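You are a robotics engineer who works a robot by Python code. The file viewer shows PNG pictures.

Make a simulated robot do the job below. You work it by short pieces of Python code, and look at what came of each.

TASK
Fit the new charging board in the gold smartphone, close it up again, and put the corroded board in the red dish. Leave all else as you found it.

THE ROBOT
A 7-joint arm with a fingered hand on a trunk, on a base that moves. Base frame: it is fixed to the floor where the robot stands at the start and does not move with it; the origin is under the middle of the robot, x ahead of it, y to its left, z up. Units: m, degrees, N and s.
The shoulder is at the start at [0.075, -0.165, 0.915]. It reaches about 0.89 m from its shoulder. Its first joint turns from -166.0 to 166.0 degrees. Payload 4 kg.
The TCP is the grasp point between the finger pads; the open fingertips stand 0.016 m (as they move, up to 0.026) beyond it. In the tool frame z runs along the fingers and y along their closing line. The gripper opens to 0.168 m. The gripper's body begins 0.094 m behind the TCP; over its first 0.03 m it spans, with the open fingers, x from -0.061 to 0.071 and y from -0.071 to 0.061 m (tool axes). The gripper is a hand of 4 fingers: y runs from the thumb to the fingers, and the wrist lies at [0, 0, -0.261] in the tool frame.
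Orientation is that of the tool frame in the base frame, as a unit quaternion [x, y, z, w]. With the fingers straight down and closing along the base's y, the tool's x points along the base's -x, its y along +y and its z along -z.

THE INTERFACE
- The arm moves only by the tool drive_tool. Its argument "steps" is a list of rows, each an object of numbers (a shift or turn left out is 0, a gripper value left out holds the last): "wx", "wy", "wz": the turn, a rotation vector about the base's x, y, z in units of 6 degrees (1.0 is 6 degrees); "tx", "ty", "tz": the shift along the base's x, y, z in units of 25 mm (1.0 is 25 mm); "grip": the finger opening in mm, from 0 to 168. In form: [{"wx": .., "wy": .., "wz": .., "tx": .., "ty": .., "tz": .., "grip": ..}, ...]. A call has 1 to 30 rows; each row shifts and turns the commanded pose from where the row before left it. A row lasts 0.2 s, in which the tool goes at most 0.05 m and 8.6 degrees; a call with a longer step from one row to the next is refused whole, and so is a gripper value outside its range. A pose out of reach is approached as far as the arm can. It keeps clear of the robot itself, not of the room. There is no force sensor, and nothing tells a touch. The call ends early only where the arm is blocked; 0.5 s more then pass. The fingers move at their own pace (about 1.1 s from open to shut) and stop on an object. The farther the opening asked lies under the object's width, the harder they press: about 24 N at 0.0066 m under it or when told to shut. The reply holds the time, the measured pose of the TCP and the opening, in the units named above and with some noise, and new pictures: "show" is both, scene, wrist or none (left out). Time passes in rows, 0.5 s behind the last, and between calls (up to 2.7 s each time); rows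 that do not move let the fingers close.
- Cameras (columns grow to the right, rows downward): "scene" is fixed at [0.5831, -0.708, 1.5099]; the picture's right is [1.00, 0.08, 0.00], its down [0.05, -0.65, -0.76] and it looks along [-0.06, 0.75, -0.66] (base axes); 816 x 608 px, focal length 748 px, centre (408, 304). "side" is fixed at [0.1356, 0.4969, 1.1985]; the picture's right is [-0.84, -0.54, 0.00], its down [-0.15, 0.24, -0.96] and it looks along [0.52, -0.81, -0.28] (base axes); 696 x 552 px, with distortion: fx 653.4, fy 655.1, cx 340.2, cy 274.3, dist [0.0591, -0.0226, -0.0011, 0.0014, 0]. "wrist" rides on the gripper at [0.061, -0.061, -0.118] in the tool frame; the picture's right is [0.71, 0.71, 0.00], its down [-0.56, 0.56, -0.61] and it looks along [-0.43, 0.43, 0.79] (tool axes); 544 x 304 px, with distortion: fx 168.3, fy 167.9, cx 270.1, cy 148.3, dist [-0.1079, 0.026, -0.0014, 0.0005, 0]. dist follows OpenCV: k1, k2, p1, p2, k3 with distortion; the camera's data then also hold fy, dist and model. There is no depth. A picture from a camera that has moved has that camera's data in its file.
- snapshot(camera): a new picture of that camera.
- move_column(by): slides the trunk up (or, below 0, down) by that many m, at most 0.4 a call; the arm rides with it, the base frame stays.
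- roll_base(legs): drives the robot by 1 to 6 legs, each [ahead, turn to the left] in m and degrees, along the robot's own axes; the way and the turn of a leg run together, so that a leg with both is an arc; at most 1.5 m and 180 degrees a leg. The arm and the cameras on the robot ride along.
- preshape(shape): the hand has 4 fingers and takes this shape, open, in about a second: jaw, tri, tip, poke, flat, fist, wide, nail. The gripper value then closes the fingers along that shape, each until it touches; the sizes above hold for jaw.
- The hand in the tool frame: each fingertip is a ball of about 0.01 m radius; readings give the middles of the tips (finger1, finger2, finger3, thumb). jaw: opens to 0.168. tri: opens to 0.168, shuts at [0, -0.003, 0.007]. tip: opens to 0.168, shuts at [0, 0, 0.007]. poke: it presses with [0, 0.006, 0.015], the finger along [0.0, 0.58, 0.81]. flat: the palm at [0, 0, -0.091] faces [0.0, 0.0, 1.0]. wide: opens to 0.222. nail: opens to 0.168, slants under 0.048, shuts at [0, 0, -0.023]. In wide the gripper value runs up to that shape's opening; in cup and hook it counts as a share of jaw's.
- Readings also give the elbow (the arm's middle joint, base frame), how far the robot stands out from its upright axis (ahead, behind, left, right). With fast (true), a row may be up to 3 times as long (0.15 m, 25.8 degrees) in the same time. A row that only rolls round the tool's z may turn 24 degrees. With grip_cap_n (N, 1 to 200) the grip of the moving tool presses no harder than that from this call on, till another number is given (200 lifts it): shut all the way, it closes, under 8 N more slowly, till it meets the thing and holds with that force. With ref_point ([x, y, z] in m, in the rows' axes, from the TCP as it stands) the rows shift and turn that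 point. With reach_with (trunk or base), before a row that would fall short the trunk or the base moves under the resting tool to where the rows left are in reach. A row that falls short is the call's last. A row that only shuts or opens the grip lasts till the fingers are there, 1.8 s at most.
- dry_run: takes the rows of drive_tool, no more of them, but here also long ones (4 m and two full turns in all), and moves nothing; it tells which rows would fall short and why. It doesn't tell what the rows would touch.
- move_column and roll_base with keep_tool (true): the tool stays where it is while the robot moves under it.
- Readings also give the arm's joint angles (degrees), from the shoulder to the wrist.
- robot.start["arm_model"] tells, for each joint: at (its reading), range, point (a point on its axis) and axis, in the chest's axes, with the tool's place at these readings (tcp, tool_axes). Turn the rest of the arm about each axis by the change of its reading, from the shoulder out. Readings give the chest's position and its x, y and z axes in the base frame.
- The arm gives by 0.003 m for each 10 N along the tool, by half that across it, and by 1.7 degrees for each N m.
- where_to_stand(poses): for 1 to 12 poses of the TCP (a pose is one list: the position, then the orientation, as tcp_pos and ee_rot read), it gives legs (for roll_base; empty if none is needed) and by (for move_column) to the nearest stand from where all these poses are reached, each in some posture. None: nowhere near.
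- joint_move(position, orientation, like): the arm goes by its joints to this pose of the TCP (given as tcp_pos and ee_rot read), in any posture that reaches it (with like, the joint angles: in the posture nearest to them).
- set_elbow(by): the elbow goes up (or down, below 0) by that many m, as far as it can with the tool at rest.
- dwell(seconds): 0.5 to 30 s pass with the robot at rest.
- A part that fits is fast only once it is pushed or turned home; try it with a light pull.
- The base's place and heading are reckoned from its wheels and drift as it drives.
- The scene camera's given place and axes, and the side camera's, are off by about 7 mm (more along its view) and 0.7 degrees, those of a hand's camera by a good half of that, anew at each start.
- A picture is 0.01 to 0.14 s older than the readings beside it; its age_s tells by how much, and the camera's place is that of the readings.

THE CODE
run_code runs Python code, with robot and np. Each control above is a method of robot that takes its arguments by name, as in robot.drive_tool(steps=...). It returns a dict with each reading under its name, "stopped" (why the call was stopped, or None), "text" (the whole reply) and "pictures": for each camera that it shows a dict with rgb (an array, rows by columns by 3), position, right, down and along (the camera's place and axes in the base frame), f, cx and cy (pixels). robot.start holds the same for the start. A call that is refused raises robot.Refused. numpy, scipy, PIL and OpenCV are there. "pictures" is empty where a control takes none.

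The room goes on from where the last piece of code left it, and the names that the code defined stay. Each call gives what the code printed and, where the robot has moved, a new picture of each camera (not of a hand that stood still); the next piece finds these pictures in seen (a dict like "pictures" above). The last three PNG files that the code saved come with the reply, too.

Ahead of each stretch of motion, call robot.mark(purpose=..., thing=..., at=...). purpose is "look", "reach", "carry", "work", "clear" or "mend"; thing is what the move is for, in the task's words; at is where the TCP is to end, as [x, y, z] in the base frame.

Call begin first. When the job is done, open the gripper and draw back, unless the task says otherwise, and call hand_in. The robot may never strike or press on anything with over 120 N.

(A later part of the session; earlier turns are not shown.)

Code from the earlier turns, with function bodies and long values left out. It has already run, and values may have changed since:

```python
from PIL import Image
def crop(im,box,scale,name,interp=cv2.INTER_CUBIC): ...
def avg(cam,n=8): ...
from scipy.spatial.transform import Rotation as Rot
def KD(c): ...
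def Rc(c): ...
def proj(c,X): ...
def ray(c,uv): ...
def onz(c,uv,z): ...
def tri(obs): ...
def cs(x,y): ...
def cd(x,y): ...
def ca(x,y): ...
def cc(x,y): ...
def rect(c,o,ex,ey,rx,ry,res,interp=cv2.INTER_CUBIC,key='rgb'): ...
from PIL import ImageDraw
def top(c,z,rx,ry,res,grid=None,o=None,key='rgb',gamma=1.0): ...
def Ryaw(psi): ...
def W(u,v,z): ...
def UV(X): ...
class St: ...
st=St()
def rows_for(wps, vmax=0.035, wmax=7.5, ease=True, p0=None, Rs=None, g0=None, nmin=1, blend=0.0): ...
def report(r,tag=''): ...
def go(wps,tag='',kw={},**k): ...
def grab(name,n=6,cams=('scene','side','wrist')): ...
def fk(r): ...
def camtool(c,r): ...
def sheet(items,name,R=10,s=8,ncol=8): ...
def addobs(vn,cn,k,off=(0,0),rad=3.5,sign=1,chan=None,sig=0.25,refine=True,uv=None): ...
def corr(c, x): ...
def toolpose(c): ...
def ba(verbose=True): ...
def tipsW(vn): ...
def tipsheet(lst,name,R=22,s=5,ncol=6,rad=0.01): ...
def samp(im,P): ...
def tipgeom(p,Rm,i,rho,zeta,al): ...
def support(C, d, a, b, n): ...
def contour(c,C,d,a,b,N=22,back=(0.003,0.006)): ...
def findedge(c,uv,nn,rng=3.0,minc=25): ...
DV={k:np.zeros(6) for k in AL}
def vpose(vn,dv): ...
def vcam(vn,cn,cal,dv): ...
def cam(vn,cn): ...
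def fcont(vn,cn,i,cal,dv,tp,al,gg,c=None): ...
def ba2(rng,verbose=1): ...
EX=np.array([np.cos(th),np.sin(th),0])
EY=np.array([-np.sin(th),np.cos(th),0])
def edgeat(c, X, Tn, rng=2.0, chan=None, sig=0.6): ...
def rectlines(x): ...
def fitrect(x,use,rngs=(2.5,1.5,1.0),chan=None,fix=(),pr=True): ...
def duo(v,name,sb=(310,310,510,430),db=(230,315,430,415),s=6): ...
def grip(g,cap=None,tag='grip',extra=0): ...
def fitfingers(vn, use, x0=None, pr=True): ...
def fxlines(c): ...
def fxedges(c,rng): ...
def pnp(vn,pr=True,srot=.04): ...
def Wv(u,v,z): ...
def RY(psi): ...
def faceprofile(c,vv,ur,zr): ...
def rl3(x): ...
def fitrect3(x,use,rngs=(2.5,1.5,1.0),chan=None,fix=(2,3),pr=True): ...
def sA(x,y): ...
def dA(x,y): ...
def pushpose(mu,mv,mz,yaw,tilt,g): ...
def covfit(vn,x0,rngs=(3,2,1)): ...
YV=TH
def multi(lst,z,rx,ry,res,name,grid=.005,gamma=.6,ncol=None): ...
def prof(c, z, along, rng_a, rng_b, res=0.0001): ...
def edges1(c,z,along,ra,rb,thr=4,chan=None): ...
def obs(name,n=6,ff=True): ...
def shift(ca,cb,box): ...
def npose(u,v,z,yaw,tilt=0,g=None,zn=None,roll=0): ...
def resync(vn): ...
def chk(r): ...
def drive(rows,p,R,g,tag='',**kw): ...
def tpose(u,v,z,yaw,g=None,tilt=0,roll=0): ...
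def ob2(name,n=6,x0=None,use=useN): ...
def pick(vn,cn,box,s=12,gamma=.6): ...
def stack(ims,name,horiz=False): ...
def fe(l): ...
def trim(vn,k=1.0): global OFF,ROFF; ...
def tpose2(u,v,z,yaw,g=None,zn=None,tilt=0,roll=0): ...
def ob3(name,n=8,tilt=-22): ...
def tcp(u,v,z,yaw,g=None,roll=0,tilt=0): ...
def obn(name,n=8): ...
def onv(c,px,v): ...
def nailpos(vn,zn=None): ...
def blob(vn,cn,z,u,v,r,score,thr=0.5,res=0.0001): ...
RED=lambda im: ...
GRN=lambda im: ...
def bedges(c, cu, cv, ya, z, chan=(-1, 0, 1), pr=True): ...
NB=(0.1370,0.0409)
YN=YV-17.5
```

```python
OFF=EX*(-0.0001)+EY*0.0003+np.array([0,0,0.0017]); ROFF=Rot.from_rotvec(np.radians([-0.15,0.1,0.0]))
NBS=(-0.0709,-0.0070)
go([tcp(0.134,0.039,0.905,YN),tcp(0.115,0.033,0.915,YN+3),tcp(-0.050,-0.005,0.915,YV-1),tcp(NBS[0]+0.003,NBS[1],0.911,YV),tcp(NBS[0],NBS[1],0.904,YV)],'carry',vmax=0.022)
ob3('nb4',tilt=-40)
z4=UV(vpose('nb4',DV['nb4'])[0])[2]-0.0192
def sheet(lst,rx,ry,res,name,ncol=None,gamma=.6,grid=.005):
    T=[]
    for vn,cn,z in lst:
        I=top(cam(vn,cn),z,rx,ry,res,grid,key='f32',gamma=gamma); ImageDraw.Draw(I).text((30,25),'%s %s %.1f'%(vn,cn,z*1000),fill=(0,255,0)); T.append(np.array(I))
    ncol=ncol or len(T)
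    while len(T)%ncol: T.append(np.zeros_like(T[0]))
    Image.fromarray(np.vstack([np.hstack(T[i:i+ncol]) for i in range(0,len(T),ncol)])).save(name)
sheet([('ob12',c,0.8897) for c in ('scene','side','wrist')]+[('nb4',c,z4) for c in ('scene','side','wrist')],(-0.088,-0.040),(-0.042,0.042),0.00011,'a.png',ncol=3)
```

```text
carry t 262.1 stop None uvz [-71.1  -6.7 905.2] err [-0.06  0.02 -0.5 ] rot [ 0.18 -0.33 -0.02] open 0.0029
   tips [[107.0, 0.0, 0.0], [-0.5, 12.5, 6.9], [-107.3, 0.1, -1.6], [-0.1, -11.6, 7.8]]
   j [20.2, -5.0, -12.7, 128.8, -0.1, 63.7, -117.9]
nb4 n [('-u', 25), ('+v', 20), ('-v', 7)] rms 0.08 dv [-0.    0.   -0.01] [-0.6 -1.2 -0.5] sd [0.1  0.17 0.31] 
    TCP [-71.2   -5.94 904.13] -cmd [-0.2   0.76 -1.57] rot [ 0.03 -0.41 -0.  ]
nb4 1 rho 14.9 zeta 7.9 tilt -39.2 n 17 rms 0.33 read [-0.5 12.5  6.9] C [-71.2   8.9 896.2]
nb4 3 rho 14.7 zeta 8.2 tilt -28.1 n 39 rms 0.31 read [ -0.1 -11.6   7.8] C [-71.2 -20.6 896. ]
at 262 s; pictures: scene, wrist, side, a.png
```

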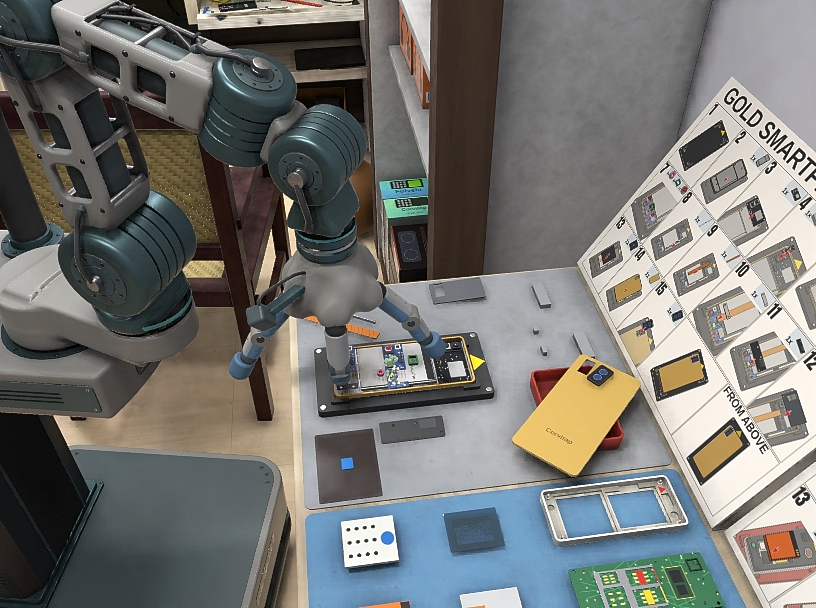

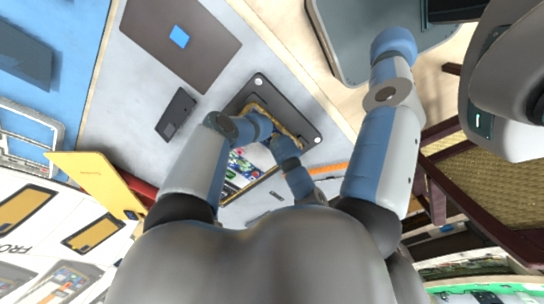

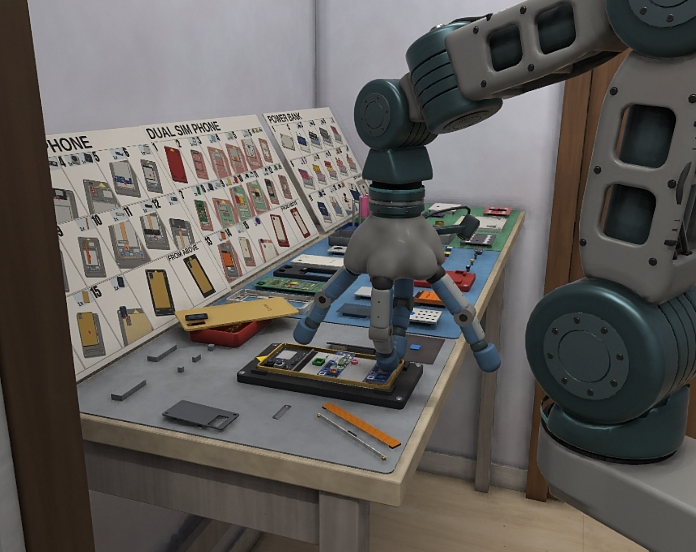

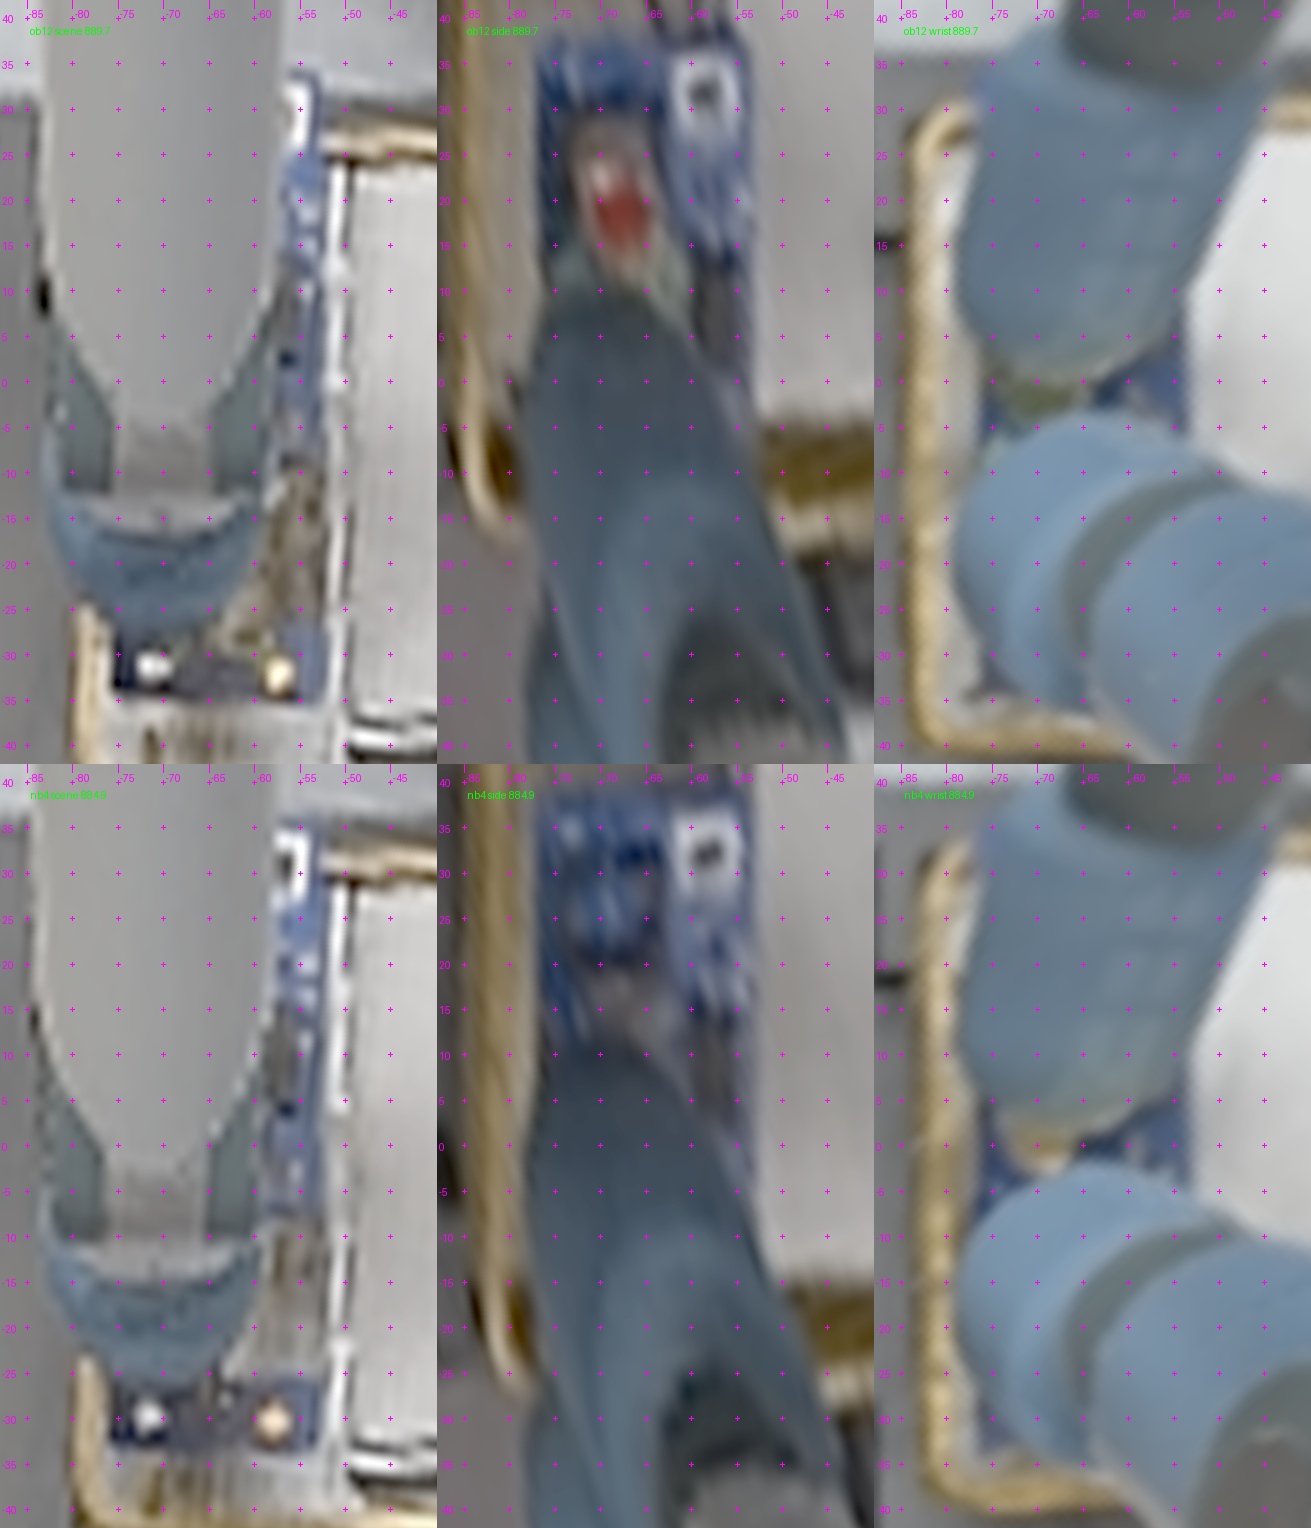

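```python
go([(st.p+EX*0.0003-EY*0.0013+np.array([0,0,-0.002]),None,None)],'align',vmax=0.002)
ob3('nb5',tilt=-40)
z5=UV(vpose('nb5',DV['nb5'])[0])[2]-0.0189
sheet([('ob12',c,0.8897) for c in ('scene','side','wrist')]+[('nb5',c,z5) for c in ('scene','side','wrist')],(-0.088,-0.040),(-0.042,0.042),0.00011,'a.png',ncol=3)
LUM=lambda im: im.mean(2)-im.mean(2).min()
DARK=lambda im: im.mean(2).max()-im.mean(2)
for vn,z in [('ob12',0.8897),('ob11',0.8795),('nb4',z4+0.0003),('nb5',z5)]:
    dv=0.0013 if vn=='nb4' else 0
    print(vn,blob(vn,'scene',z,-0.0714,-0.0312+dv,0.0025,LUM),blob(vn,'scene',z,-0.0574,-0.032+dv,0.0025,LUM),blob(vn,'side',z,-0.0585,0.032,0.0022,DARK))
```

```text
align t 263.1 stop None uvz [-70.1  -8.3 901.9] err [ 0.6  -0.33 -1.8 ] rot [ 0.18 -0.33 -0.02] open 0.0029
   tips [[107.0, 0.0, 0.0], [-0.5, 12.5, 6.9], [-107.3, 0.1, -1.6], [-0.1, -11.6, 7.8]]
   j [20.4, -5.0, -12.3, 128.8, -0.1, 63.2, -118.1]
nb5 n [('-u', 25), ('+v', 21), ('-v', 9)] rms 0.11 dv [-0.  0. -0.] [-0.6 -1.9 -0.4] sd [0.09 0.17 0.3 ] 
    TCP [-71.04  -7.91 901.58] -cmd [-0.34  0.09 -2.12] rot [ 0.08 -0.41 -0.08]
nb5 1 rho 14.3 zeta 7.6 tilt -45.0 n 14 rms 0.14 read [-0.5 12.5  6.9] C [-71.    6.4 893.9]
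nb5 3 rho 14.6 zeta 7.8 tilt -37.0 n 36 rms 0.23 read [ -0.1 -11.6   7.8] C [-71.  -22.5 893.8]
ob12 (array([-71.2 , -31.21]), np.float64(2.8)) (array([-57.34, -32.03]), np.float64(2.9)) (array([-58.46,  31.56]), np.float64(4.0))
ob11 (array([-70.06, -30.3 ]), np.float64(3.0)) (array([-57.21, -32.52]), np.float64(2.6)) (array([-58.2 ,  31.22]), np.float64(3.8))
nb4 (array([-71.6 , -29.93]), np.float64(2.6)) (array([-57.83, -30.48]), np.float64(2.8)) (array([-58.52,  32.37]), np.float64(4.1))
nb5 (array([-71.66, -31.71]), np.float64(3.1)) (array([-57.65, -32.4 ]), np.float64(2.7)) (array([-58.41,  30.82]), np.float64(3.3))
at 263 s; pictures: scene, wrist, side, a.png
```

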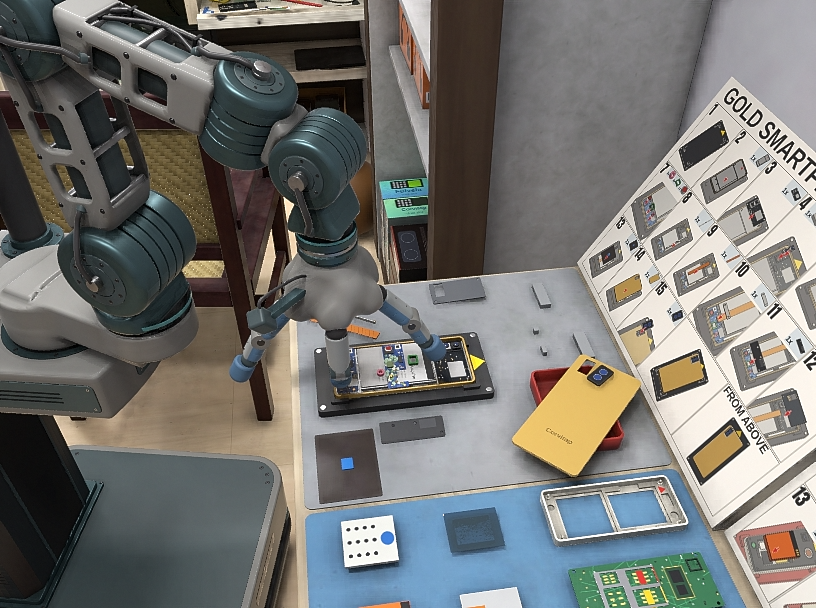

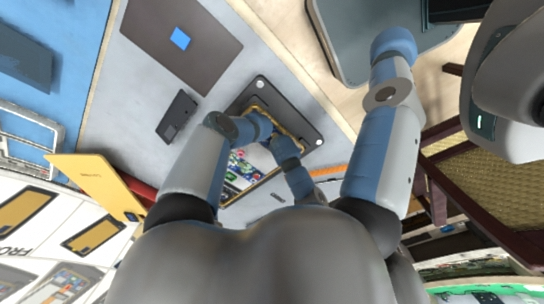

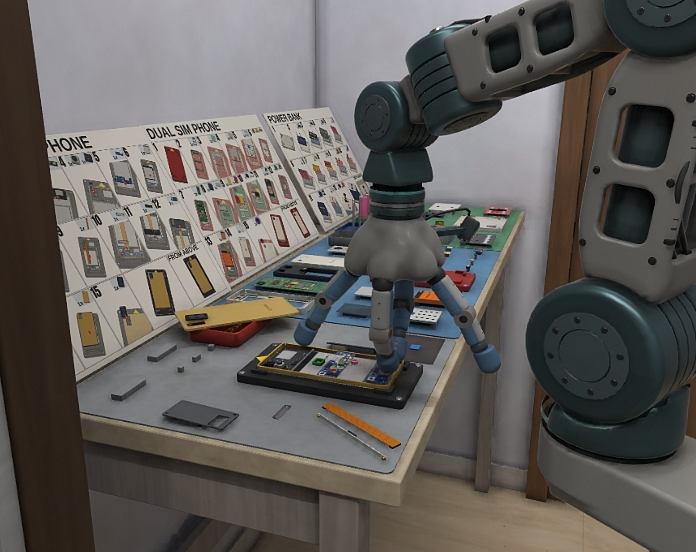

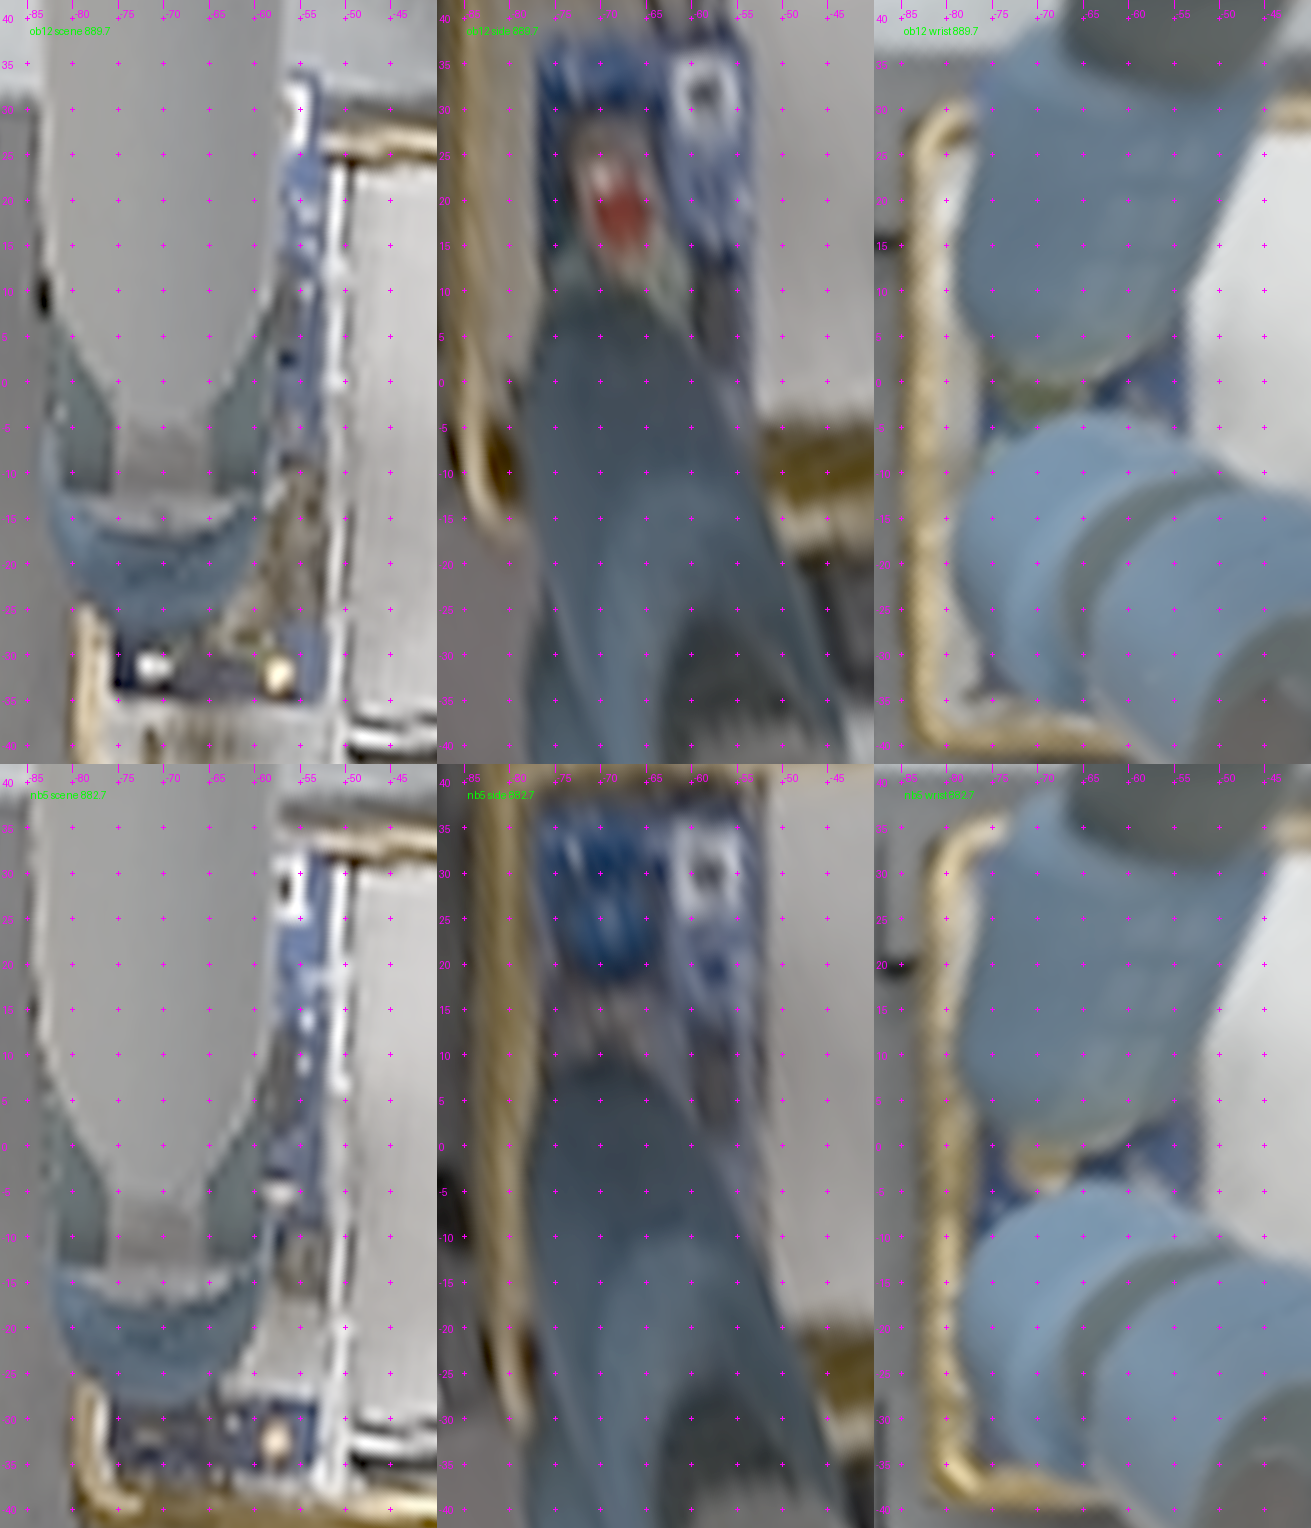

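```python
go([(st.p+EY*0.0009,None,None)],'align')
ob3('nb6',tilt=-40)
z6=UV(vpose('nb6',DV['nb6'])[0])[2]-0.0189
sheet([('nb5',c,z5) for c in ('scene','side','wrist')]+[('nb6',c,z6) for c in ('scene','side','wrist')],(-0.088,-0.040),(-0.042,0.042),0.00011,'a.png',ncol=3)
for vn,z in [('ob8',0.8756),('nb5',z5),('nb6',z6)]:
    print(vn,blob(vn,'scene',z,-0.0574,-0.032,0.0025,LUM),blob(vn,'side',z,-0.0585,0.0315,0.0022,DARK))
```

```text
align t 263.5 stop None uvz [-71.   -7.7 900.3] err [-0.29 -0.62 -3.4 ] rot [ 0.18 -0.33 -0.02] open 0.0029
   tips [[107.0, 0.0, 0.0], [-0.5, 12.5, 6.9], [-107.3, 0.1, -1.6], [-0.1, -11.6, 7.8]]
   j [20.3, -5.0, -12.3, 128.9, -0.1, 63.2, -118.0]
nb6 n [('-u', 25), ('+v', 20), ('-v', 8)] rms 0.1 dv [ 0. -0. -0.] [ 0.9 -0.1  0.3] sd [0.09 0.17 0.31] 
    TCP [-71.    -6.97 901.65] -cmd [-0.3   0.13 -2.05] rot [ 0.07 -0.31 -0.02]
nb6 1 rho 14.2 zeta 7.6 tilt -45.5 n 14 rms 0.15 read [-0.5 12.5  6.9] C [-71.    7.2 894. ]
nb6 3 rho 14.7 zeta 7.8 tilt -35.6 n 34 rms 0.22 read [ -0.1 -11.6   7.8] C [-71.  -21.7 893.9]
ob8 (array([-57.49, -32.2 ]), np.float64(4.1)) (array([-58.41,  32.18]), np.float64(4.3))
nb5 (array([-57.65, -32.4 ]), np.float64(2.7)) (array([-58.37,  30.57]), np.float64(3.6))
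nb6 (array([-57.65, -31.69]), np.float64(2.7)) (array([-58.3 ,  31.46]), np.float64(4.4))
at 264 s; pictures: scene, wrist, side, a.png
```

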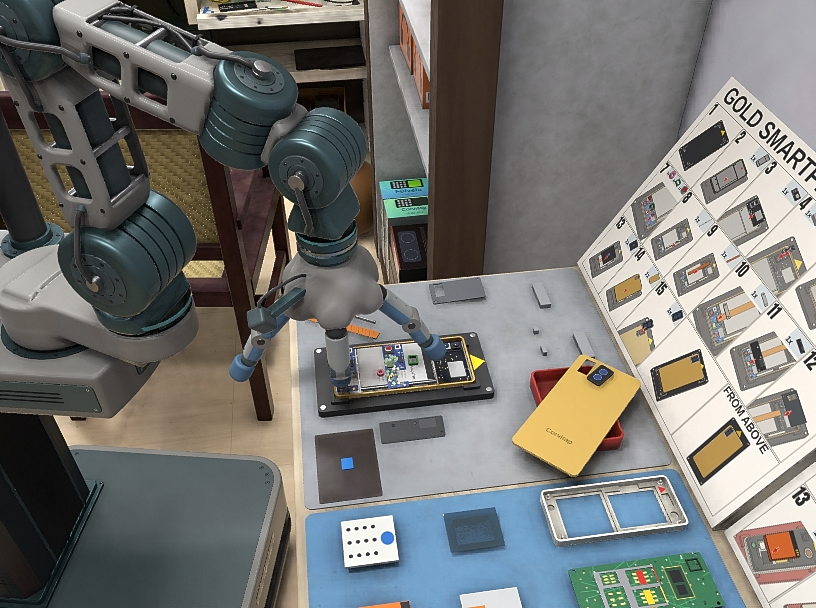

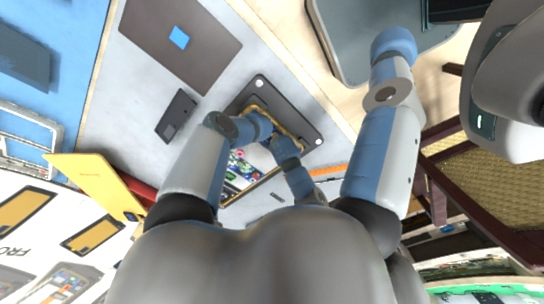

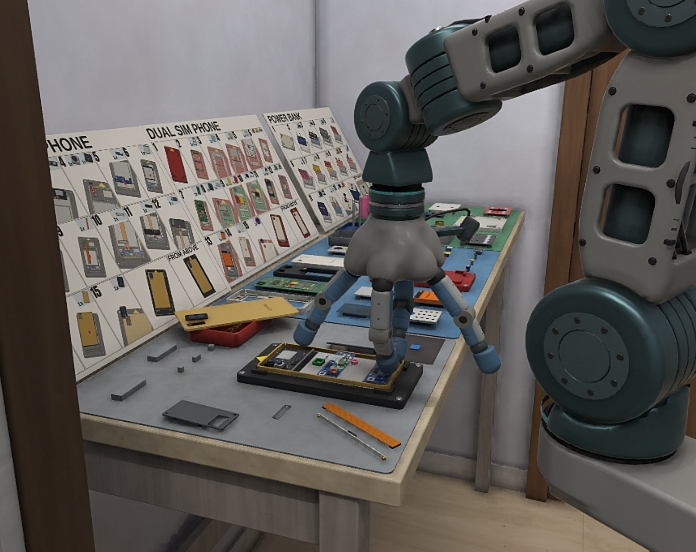

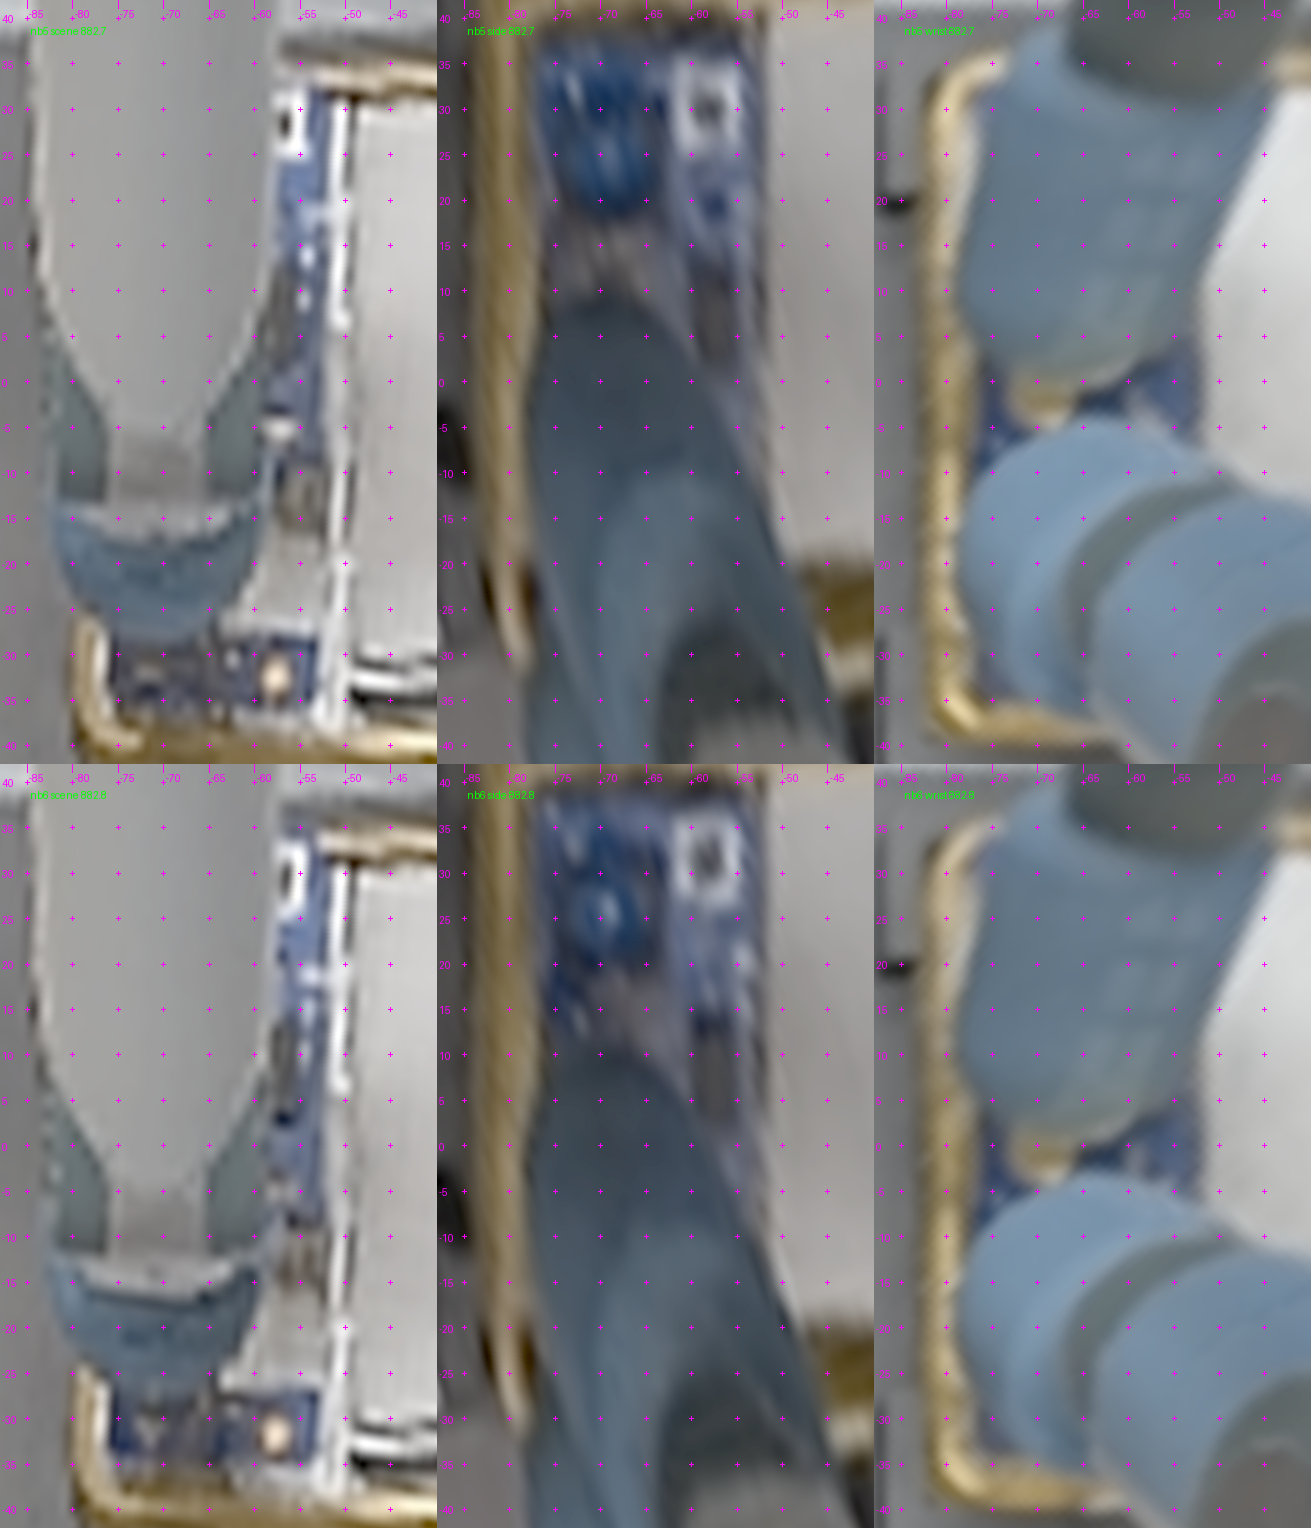

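```python
go([(st.p+np.array([0,0,-0.0025]),None,None)],'down',vmax=0.001)
ob3('nb7',tilt=-40)
z7=UV(vpose('nb7',DV['nb7'])[0])[2]-0.0189
sheet([('nb6',c,z6) for c in ('scene','side','wrist')]+[('nb7',c,z7) for c in ('scene','side','wrist')],(-0.088,-0.040),(-0.042,0.042),0.00011,'a.png',ncol=3)
for vn,z in [('nb6',z6),('nb7',z7)]:
    print(vn,blob(vn,'scene',z,-0.0574,-0.032,0.0025,LUM),blob(vn,'side',z,-0.0585,0.0315,0.0022,DARK))
```

```text
down t 264.8 stop None uvz [-71.1  -8.6 899.5] err [-0.39 -1.52 -1.7 ] rot [ 0.18 -0.33 -0.02] open 0.0032
   tips [[107.0, 0.0, 0.0], [-0.5, 12.5, 6.9], [-107.3, 0.1, -1.6], [-0.1, -11.6, 7.8]]
   j [20.3, -5.1, -12.1, 129.2, 0.0, 62.7, -118.0]
nb7 n [('-u', 25), ('+v', 21), ('-v', 7)] rms 0.09 dv [ 0.    0.   -0.01] [ 0.4 -0.8  0.1] sd [0.09 0.18 0.3 ] 
    TCP [-70.79  -7.28 899.43] -cmd [-0.09 -0.18 -1.77] rot [ 0.1  -0.34  0.05]
nb7 1 rho 13.6 zeta 7.1 tilt -55.0 n 13 rms 0.18 read [-0.5 12.5  6.9] C [-70.8   6.3 892.3]
nb7 3 rho 14.6 zeta 7.6 tilt -41.7 n 34 rms 0.32 read [ -0.1 -11.6   7.8] C [-70.7 -21.8 891.8]
nb6 (array([-57.65, -31.69]), np.float64(2.7)) (array([-58.3 ,  31.46]), np.float64(4.4))
nb7 (array([-57.7 , -31.65]), np.float64(2.7)) (array([-57.88,  30.57]), np.float64(3.4))
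at 265 s; pictures: scene, wrist, side, a.png
```

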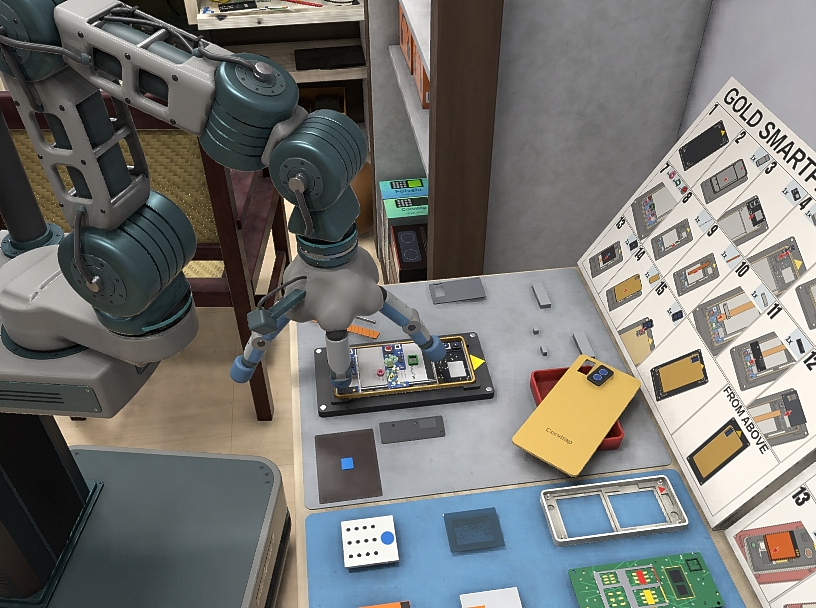

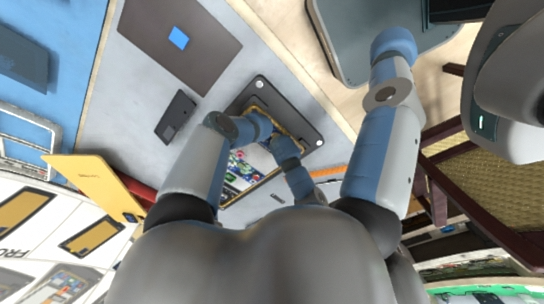

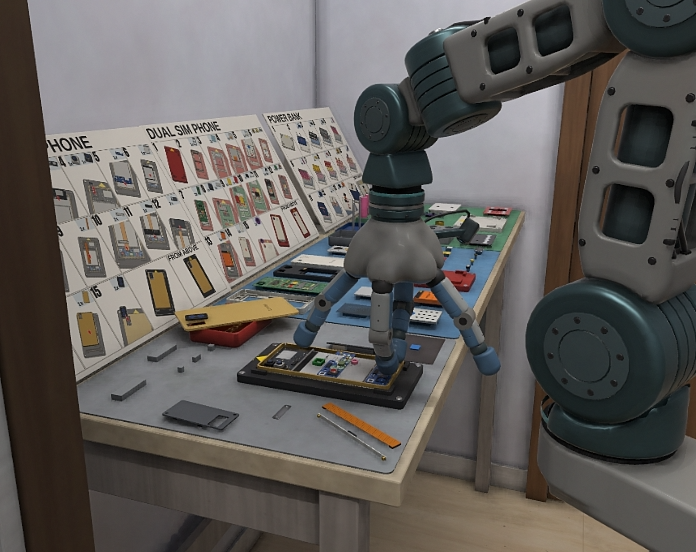

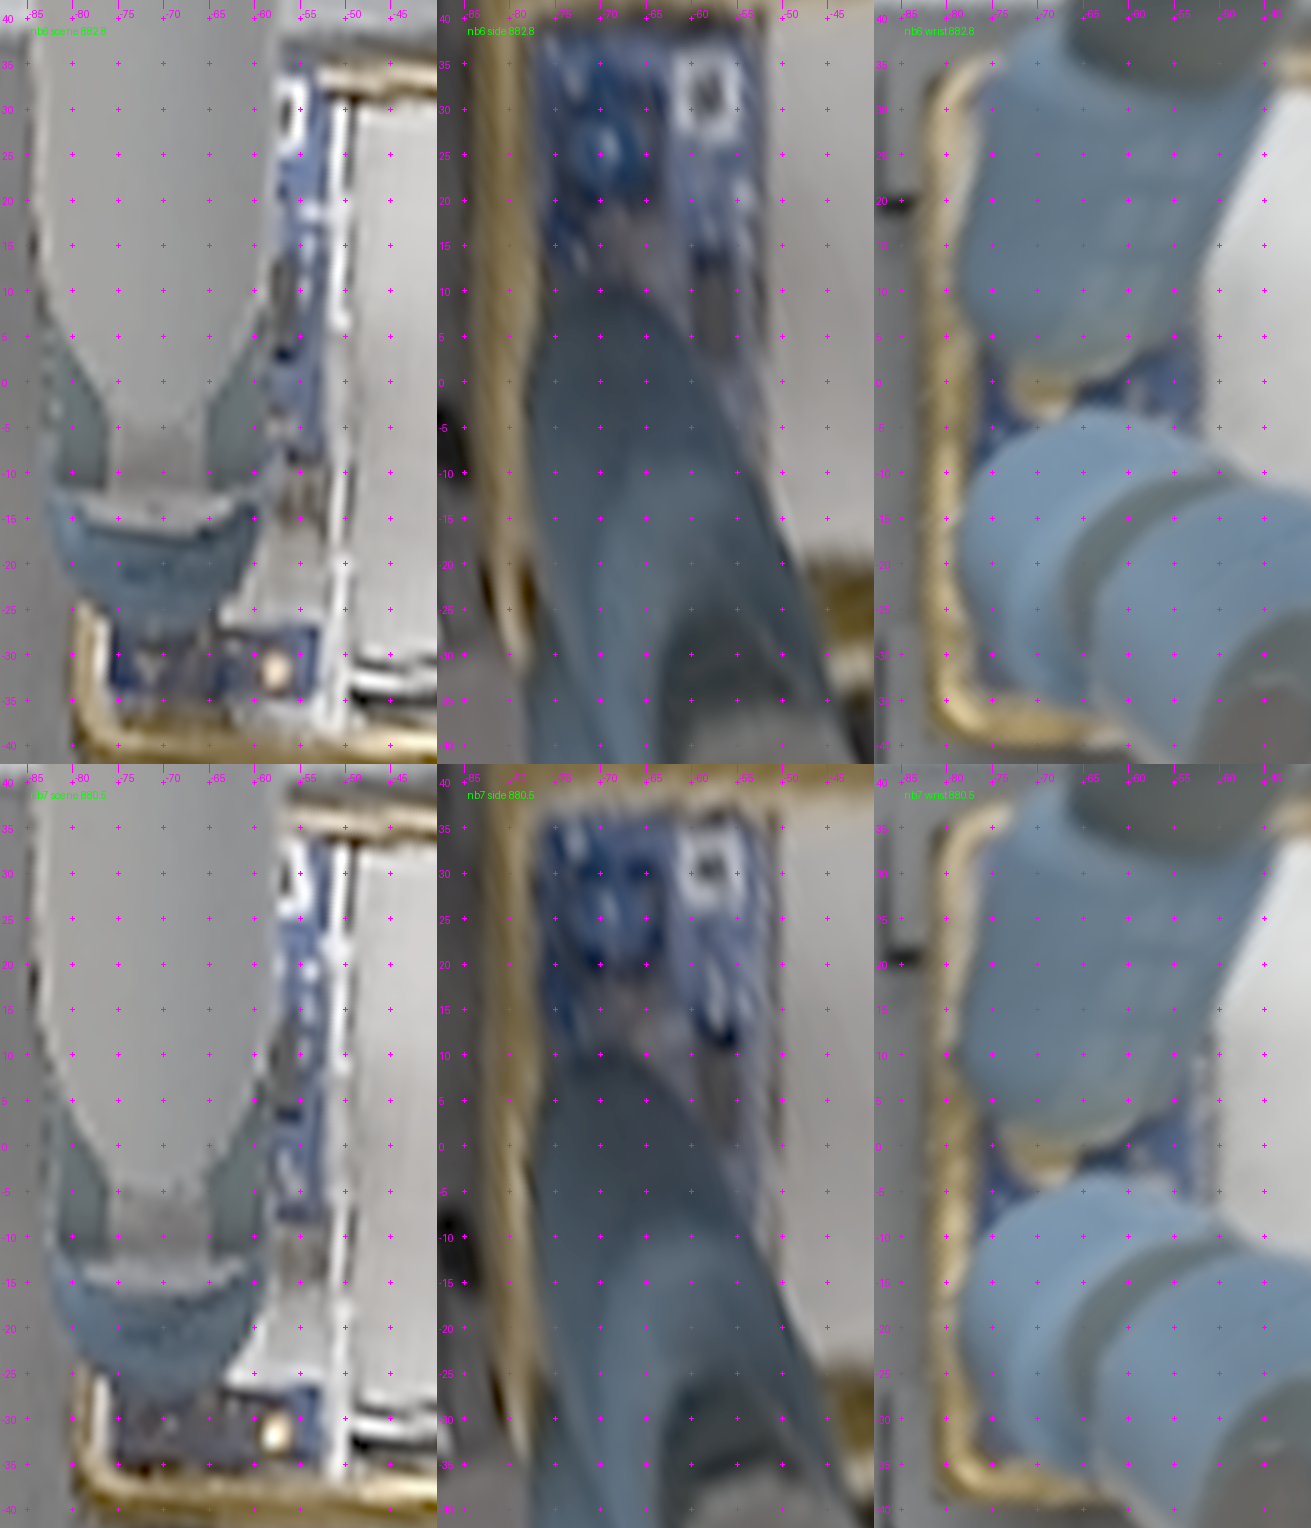

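```python
go([(st.p+np.array([0,0,-0.0062])+EY*0.0002,None,None)],'seat',vmax=0.002)
ob3('nb8',tilt=-40)
sheet([('ob10',c,0.8756) for c in ('scene','side','wrist')]+[('nb8',c,0.8756) for c in ('scene','side','wrist')],(-0.088,-0.040),(-0.042,0.042),0.00011,'a.png',ncol=3)
```

```text
seat t 266.1 stop None uvz [-71.9  -8.2 895.1] err [-1.22 -1.33  0.1 ] rot [ 0.29 -0.32 -0.02] open 0.0032
   tips [[107.0, 0.0, 0.0], [-0.5, 12.5, 6.9], [-107.3, 0.1, -1.6], [-0.1, -11.6, 7.8]]
   j [20.4, -5.0, -11.7, 129.8, -0.2, 61.7, -117.9]
nb8 n [('-u', 25), ('+v', 22), ('-v', 6)] rms 0.1 dv [-0.    0.   -0.01] [ 1.3 -0.8 -0.8] sd [0.09 0.18 0.3 ] 
    TCP [-70.82  -7.22 894.98] -cmd [-0.12 -0.32 -0.02] rot [ 0.04 -0.39  0.  ]
nb8 1 rho 14.2 zeta 7.3 tilt -36.7 n 13 rms 0.18 read [-0.5 12.5  6.9] C [-70.8   7.  887.6]
nb8 3 rho 14.9 zeta 7.7 tilt -36.2 n 34 rms 0.24 read [ -0.1 -11.6   7.8] C [-70.8 -22.2 887.3]
at 266 s; pictures: scene, wrist, side, a.png
```

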